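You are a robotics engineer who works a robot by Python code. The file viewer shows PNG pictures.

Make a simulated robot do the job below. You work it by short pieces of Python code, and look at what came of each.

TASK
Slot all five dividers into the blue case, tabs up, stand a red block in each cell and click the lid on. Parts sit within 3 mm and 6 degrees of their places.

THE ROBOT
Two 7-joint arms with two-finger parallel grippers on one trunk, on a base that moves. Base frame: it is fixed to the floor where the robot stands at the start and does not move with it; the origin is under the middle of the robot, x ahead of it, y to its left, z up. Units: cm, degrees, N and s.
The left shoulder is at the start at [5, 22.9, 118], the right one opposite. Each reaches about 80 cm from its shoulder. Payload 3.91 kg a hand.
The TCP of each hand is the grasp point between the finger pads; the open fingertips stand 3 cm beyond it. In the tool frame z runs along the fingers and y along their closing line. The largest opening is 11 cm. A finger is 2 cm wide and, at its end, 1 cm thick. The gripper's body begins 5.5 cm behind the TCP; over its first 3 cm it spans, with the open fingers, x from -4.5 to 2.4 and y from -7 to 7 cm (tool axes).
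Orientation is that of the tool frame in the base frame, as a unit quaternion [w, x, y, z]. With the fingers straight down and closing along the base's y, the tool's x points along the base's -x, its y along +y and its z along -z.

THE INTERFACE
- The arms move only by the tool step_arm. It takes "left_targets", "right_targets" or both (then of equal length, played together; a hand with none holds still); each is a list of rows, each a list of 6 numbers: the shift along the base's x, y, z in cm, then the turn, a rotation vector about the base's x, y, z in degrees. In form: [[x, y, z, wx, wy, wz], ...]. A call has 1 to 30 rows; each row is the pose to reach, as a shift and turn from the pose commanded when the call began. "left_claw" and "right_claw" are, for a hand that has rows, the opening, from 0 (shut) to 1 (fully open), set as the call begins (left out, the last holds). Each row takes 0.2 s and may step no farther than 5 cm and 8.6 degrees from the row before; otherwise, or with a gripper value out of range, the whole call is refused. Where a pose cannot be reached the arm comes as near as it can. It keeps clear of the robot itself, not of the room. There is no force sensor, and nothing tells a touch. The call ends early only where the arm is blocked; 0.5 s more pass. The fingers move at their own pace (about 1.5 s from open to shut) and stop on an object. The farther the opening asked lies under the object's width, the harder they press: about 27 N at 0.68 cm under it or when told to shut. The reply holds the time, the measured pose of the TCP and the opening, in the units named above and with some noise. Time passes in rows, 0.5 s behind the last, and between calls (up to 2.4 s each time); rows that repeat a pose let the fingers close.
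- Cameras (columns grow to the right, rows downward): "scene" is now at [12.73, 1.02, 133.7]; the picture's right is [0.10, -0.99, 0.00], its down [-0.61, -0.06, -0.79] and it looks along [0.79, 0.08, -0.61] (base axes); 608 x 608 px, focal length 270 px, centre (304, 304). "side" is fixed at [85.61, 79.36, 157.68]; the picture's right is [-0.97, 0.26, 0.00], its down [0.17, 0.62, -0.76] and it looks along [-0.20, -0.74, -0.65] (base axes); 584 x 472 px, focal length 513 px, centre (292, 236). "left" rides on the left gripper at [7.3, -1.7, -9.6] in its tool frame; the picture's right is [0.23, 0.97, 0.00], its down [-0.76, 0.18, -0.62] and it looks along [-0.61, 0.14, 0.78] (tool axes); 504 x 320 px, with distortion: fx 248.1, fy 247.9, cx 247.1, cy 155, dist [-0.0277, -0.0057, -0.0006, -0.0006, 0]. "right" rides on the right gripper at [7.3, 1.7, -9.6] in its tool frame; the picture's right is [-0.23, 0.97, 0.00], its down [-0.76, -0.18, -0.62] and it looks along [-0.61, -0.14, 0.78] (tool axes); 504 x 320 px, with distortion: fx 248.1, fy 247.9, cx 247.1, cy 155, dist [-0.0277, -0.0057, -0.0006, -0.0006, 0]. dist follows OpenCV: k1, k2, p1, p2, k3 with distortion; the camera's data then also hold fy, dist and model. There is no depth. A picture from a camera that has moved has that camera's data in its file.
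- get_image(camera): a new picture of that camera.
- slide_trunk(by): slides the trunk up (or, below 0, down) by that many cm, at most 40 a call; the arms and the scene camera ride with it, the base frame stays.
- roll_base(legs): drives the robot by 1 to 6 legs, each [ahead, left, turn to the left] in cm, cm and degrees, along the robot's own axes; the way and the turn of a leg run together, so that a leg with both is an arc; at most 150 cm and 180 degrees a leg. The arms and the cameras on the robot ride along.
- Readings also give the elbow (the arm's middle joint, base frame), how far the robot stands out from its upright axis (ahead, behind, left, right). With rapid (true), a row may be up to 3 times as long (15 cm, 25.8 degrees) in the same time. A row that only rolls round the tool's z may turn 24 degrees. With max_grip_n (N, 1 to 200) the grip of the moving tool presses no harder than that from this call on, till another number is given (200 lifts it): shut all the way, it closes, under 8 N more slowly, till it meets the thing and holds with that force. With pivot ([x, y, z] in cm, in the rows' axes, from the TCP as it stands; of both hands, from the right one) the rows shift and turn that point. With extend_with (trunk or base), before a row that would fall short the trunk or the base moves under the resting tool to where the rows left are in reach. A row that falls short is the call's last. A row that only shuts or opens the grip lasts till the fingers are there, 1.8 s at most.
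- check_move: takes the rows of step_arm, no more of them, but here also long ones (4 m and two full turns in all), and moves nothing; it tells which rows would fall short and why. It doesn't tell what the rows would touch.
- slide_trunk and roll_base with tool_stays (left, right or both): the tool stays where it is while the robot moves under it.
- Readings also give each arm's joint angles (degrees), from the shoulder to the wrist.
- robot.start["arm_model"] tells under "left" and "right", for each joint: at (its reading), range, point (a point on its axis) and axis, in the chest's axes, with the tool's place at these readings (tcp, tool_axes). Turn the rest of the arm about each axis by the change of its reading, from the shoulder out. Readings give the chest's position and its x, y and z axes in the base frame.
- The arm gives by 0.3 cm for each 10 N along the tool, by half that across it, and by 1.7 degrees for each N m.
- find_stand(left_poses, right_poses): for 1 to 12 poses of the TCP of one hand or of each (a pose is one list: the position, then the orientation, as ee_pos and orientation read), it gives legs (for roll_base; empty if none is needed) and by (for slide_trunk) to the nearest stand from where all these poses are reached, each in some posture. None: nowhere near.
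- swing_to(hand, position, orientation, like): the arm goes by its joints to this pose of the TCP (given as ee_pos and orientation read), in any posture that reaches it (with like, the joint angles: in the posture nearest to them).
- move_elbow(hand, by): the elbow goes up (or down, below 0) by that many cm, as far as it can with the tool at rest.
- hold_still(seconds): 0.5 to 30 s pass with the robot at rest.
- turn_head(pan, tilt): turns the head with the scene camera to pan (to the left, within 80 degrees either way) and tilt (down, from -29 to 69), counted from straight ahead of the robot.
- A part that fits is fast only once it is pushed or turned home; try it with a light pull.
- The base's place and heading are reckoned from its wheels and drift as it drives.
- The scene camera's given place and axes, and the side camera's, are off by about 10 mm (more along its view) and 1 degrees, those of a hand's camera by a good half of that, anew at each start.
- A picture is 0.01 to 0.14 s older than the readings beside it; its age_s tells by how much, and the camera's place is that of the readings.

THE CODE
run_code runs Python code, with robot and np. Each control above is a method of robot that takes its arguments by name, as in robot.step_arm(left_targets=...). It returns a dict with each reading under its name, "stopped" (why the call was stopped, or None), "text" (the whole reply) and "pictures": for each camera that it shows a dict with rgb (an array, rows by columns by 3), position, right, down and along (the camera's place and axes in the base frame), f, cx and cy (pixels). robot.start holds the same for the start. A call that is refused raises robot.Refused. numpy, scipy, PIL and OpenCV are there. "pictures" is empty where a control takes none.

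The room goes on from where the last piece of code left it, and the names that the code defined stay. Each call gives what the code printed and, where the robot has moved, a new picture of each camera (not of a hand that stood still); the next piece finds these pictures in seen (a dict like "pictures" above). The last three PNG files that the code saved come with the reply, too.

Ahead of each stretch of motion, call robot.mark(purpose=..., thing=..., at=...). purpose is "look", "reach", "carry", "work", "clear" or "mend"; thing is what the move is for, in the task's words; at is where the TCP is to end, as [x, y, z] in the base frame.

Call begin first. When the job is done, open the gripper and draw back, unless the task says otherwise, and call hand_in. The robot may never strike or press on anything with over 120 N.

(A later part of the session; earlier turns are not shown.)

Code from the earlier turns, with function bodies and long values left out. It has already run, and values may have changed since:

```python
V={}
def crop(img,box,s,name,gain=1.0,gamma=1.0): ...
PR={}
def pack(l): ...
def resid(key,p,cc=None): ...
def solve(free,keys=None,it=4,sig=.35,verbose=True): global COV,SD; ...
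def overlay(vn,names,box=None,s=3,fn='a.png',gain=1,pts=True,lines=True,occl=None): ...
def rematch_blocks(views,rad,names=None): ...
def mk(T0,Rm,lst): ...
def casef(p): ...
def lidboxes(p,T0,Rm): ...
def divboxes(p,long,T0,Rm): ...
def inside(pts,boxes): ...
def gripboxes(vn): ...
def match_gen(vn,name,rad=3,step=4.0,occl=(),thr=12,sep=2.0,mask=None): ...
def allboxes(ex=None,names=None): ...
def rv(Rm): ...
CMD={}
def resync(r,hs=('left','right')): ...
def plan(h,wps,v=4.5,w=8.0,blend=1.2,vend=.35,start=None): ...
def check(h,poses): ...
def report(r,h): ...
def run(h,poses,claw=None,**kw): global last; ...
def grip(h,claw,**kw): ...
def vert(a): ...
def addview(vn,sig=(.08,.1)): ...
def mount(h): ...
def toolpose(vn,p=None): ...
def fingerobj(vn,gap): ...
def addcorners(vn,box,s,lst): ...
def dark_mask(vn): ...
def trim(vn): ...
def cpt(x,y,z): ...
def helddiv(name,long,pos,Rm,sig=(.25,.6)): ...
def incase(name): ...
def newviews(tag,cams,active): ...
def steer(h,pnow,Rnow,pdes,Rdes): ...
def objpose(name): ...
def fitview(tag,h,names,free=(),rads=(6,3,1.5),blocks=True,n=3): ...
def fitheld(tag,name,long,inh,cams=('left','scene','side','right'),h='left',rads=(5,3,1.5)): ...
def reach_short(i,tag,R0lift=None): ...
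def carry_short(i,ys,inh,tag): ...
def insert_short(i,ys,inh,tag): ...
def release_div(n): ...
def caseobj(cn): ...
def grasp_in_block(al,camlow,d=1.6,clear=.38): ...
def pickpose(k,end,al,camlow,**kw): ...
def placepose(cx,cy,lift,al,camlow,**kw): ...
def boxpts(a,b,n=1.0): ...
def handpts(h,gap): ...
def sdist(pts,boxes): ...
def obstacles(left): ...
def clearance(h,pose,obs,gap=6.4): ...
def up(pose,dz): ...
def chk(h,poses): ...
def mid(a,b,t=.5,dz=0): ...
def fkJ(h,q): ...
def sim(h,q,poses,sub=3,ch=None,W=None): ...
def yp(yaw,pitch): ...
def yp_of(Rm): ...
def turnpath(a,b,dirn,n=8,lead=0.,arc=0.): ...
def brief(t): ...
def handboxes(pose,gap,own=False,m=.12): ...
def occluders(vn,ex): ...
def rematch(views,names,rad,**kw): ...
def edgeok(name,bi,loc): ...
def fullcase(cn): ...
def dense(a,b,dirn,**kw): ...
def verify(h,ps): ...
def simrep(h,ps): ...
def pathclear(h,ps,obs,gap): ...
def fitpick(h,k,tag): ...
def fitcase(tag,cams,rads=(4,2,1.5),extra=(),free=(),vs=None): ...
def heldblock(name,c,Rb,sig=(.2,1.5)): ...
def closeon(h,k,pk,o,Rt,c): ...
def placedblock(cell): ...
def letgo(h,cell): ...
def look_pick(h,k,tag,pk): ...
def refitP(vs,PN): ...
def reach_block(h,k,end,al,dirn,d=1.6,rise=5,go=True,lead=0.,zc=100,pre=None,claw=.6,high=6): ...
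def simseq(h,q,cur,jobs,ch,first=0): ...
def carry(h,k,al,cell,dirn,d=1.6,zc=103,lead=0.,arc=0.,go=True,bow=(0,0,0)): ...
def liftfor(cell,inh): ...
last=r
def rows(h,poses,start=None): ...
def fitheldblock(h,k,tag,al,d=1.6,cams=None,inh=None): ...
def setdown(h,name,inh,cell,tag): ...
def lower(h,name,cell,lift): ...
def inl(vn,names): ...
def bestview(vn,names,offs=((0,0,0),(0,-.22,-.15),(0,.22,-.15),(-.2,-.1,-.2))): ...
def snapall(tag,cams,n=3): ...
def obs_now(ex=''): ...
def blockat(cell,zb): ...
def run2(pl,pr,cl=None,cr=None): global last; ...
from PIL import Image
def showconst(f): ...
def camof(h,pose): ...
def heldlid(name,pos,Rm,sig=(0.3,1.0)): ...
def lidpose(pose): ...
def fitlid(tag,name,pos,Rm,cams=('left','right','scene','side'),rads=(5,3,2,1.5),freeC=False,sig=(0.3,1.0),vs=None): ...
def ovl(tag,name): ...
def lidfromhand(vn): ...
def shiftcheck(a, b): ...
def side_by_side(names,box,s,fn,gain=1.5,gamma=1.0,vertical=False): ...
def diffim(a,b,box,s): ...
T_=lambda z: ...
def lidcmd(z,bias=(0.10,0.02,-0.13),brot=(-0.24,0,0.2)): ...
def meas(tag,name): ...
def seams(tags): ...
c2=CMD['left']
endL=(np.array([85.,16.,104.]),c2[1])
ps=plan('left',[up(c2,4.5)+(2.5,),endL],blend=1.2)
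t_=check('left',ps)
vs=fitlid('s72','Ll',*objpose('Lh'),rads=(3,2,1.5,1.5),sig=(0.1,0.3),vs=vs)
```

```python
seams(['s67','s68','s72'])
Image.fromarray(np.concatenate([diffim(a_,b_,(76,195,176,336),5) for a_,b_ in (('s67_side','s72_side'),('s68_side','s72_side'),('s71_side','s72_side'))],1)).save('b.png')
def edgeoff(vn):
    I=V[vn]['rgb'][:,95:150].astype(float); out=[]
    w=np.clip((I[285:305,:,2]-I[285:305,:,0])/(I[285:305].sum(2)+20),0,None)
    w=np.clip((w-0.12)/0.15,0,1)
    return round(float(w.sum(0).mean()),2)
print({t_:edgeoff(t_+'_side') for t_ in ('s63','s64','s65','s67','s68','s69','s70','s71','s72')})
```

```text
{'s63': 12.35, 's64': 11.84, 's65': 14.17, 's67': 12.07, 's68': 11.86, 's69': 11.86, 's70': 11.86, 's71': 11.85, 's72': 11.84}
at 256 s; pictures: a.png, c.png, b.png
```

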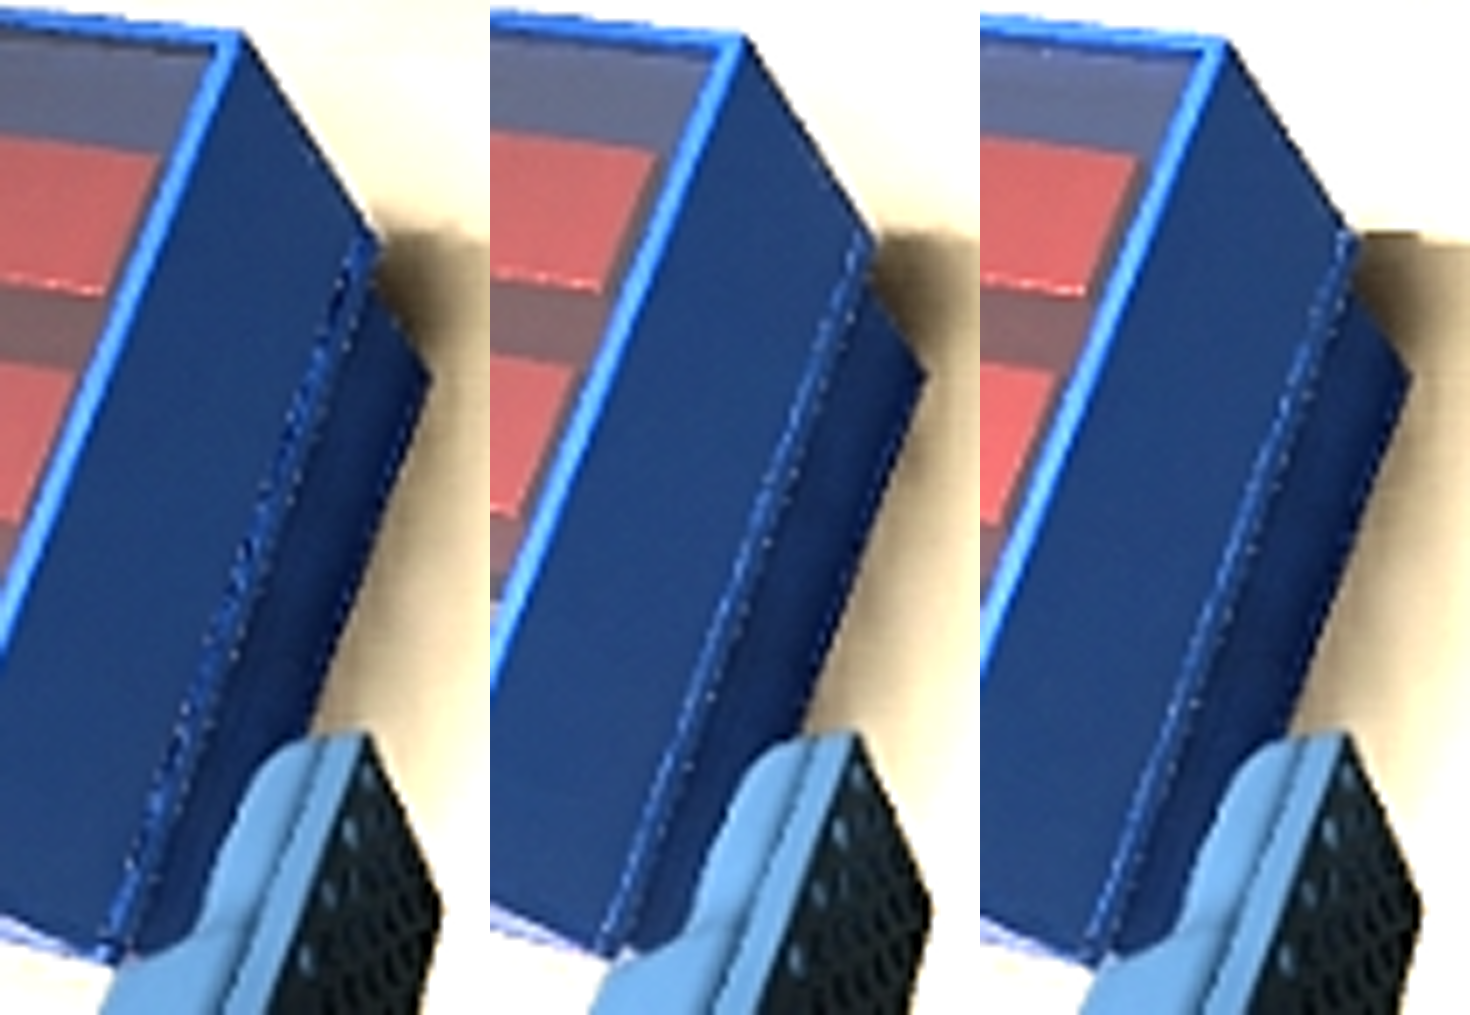

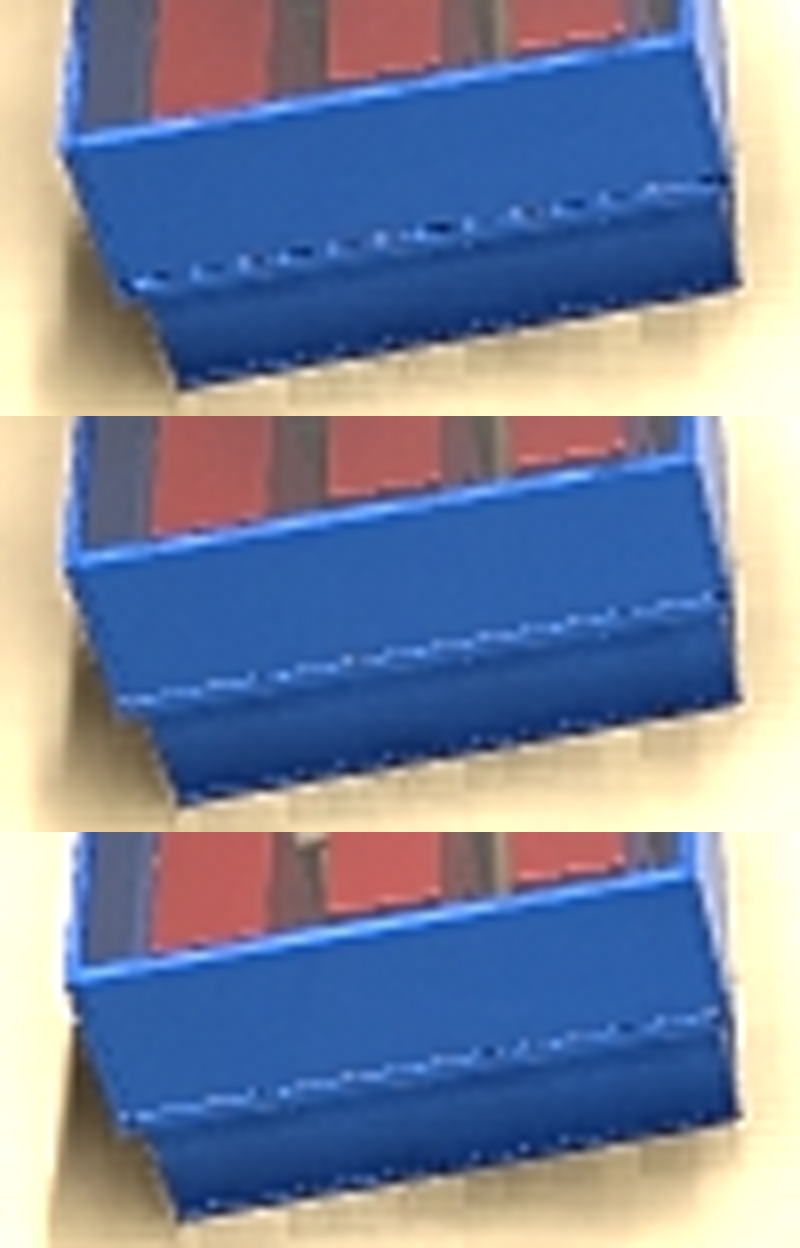

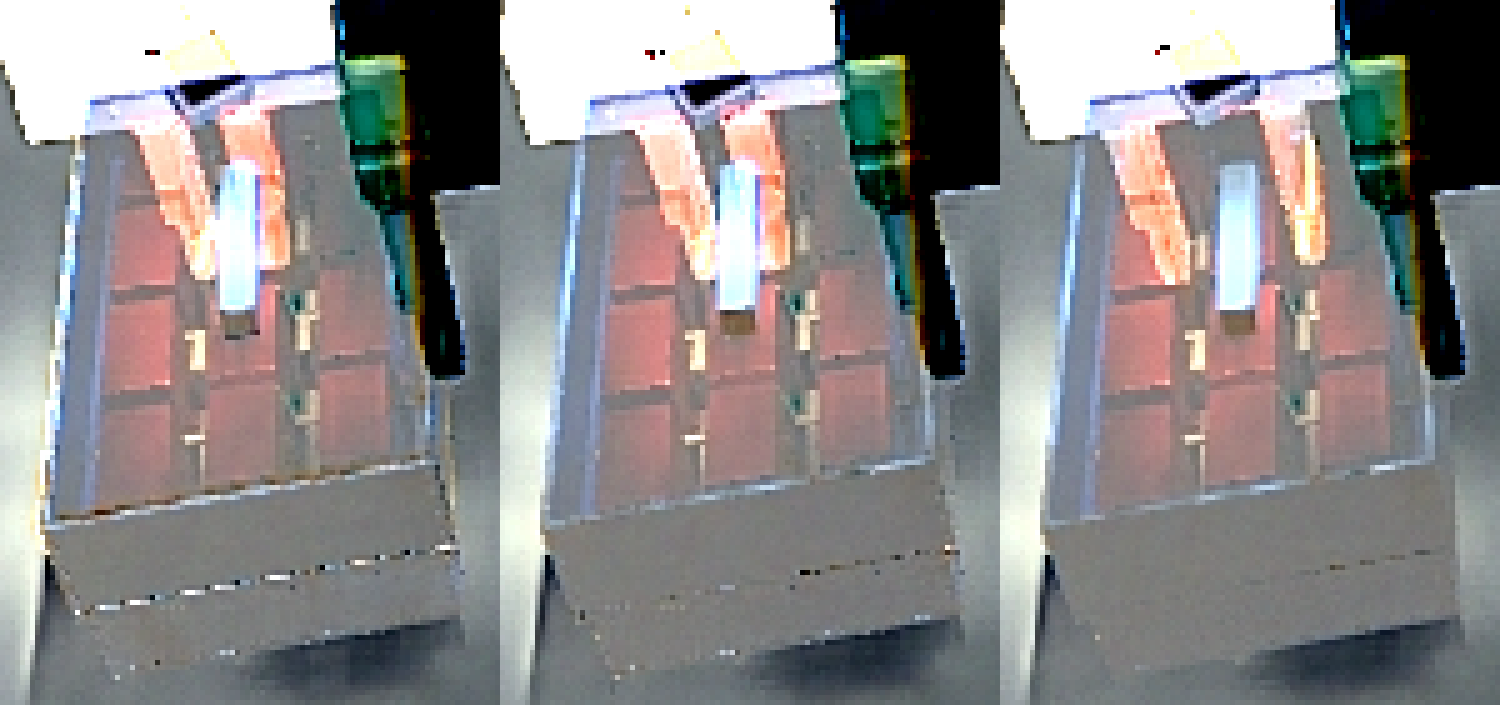

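Request:
hand_in()

```text
Handed in.
```

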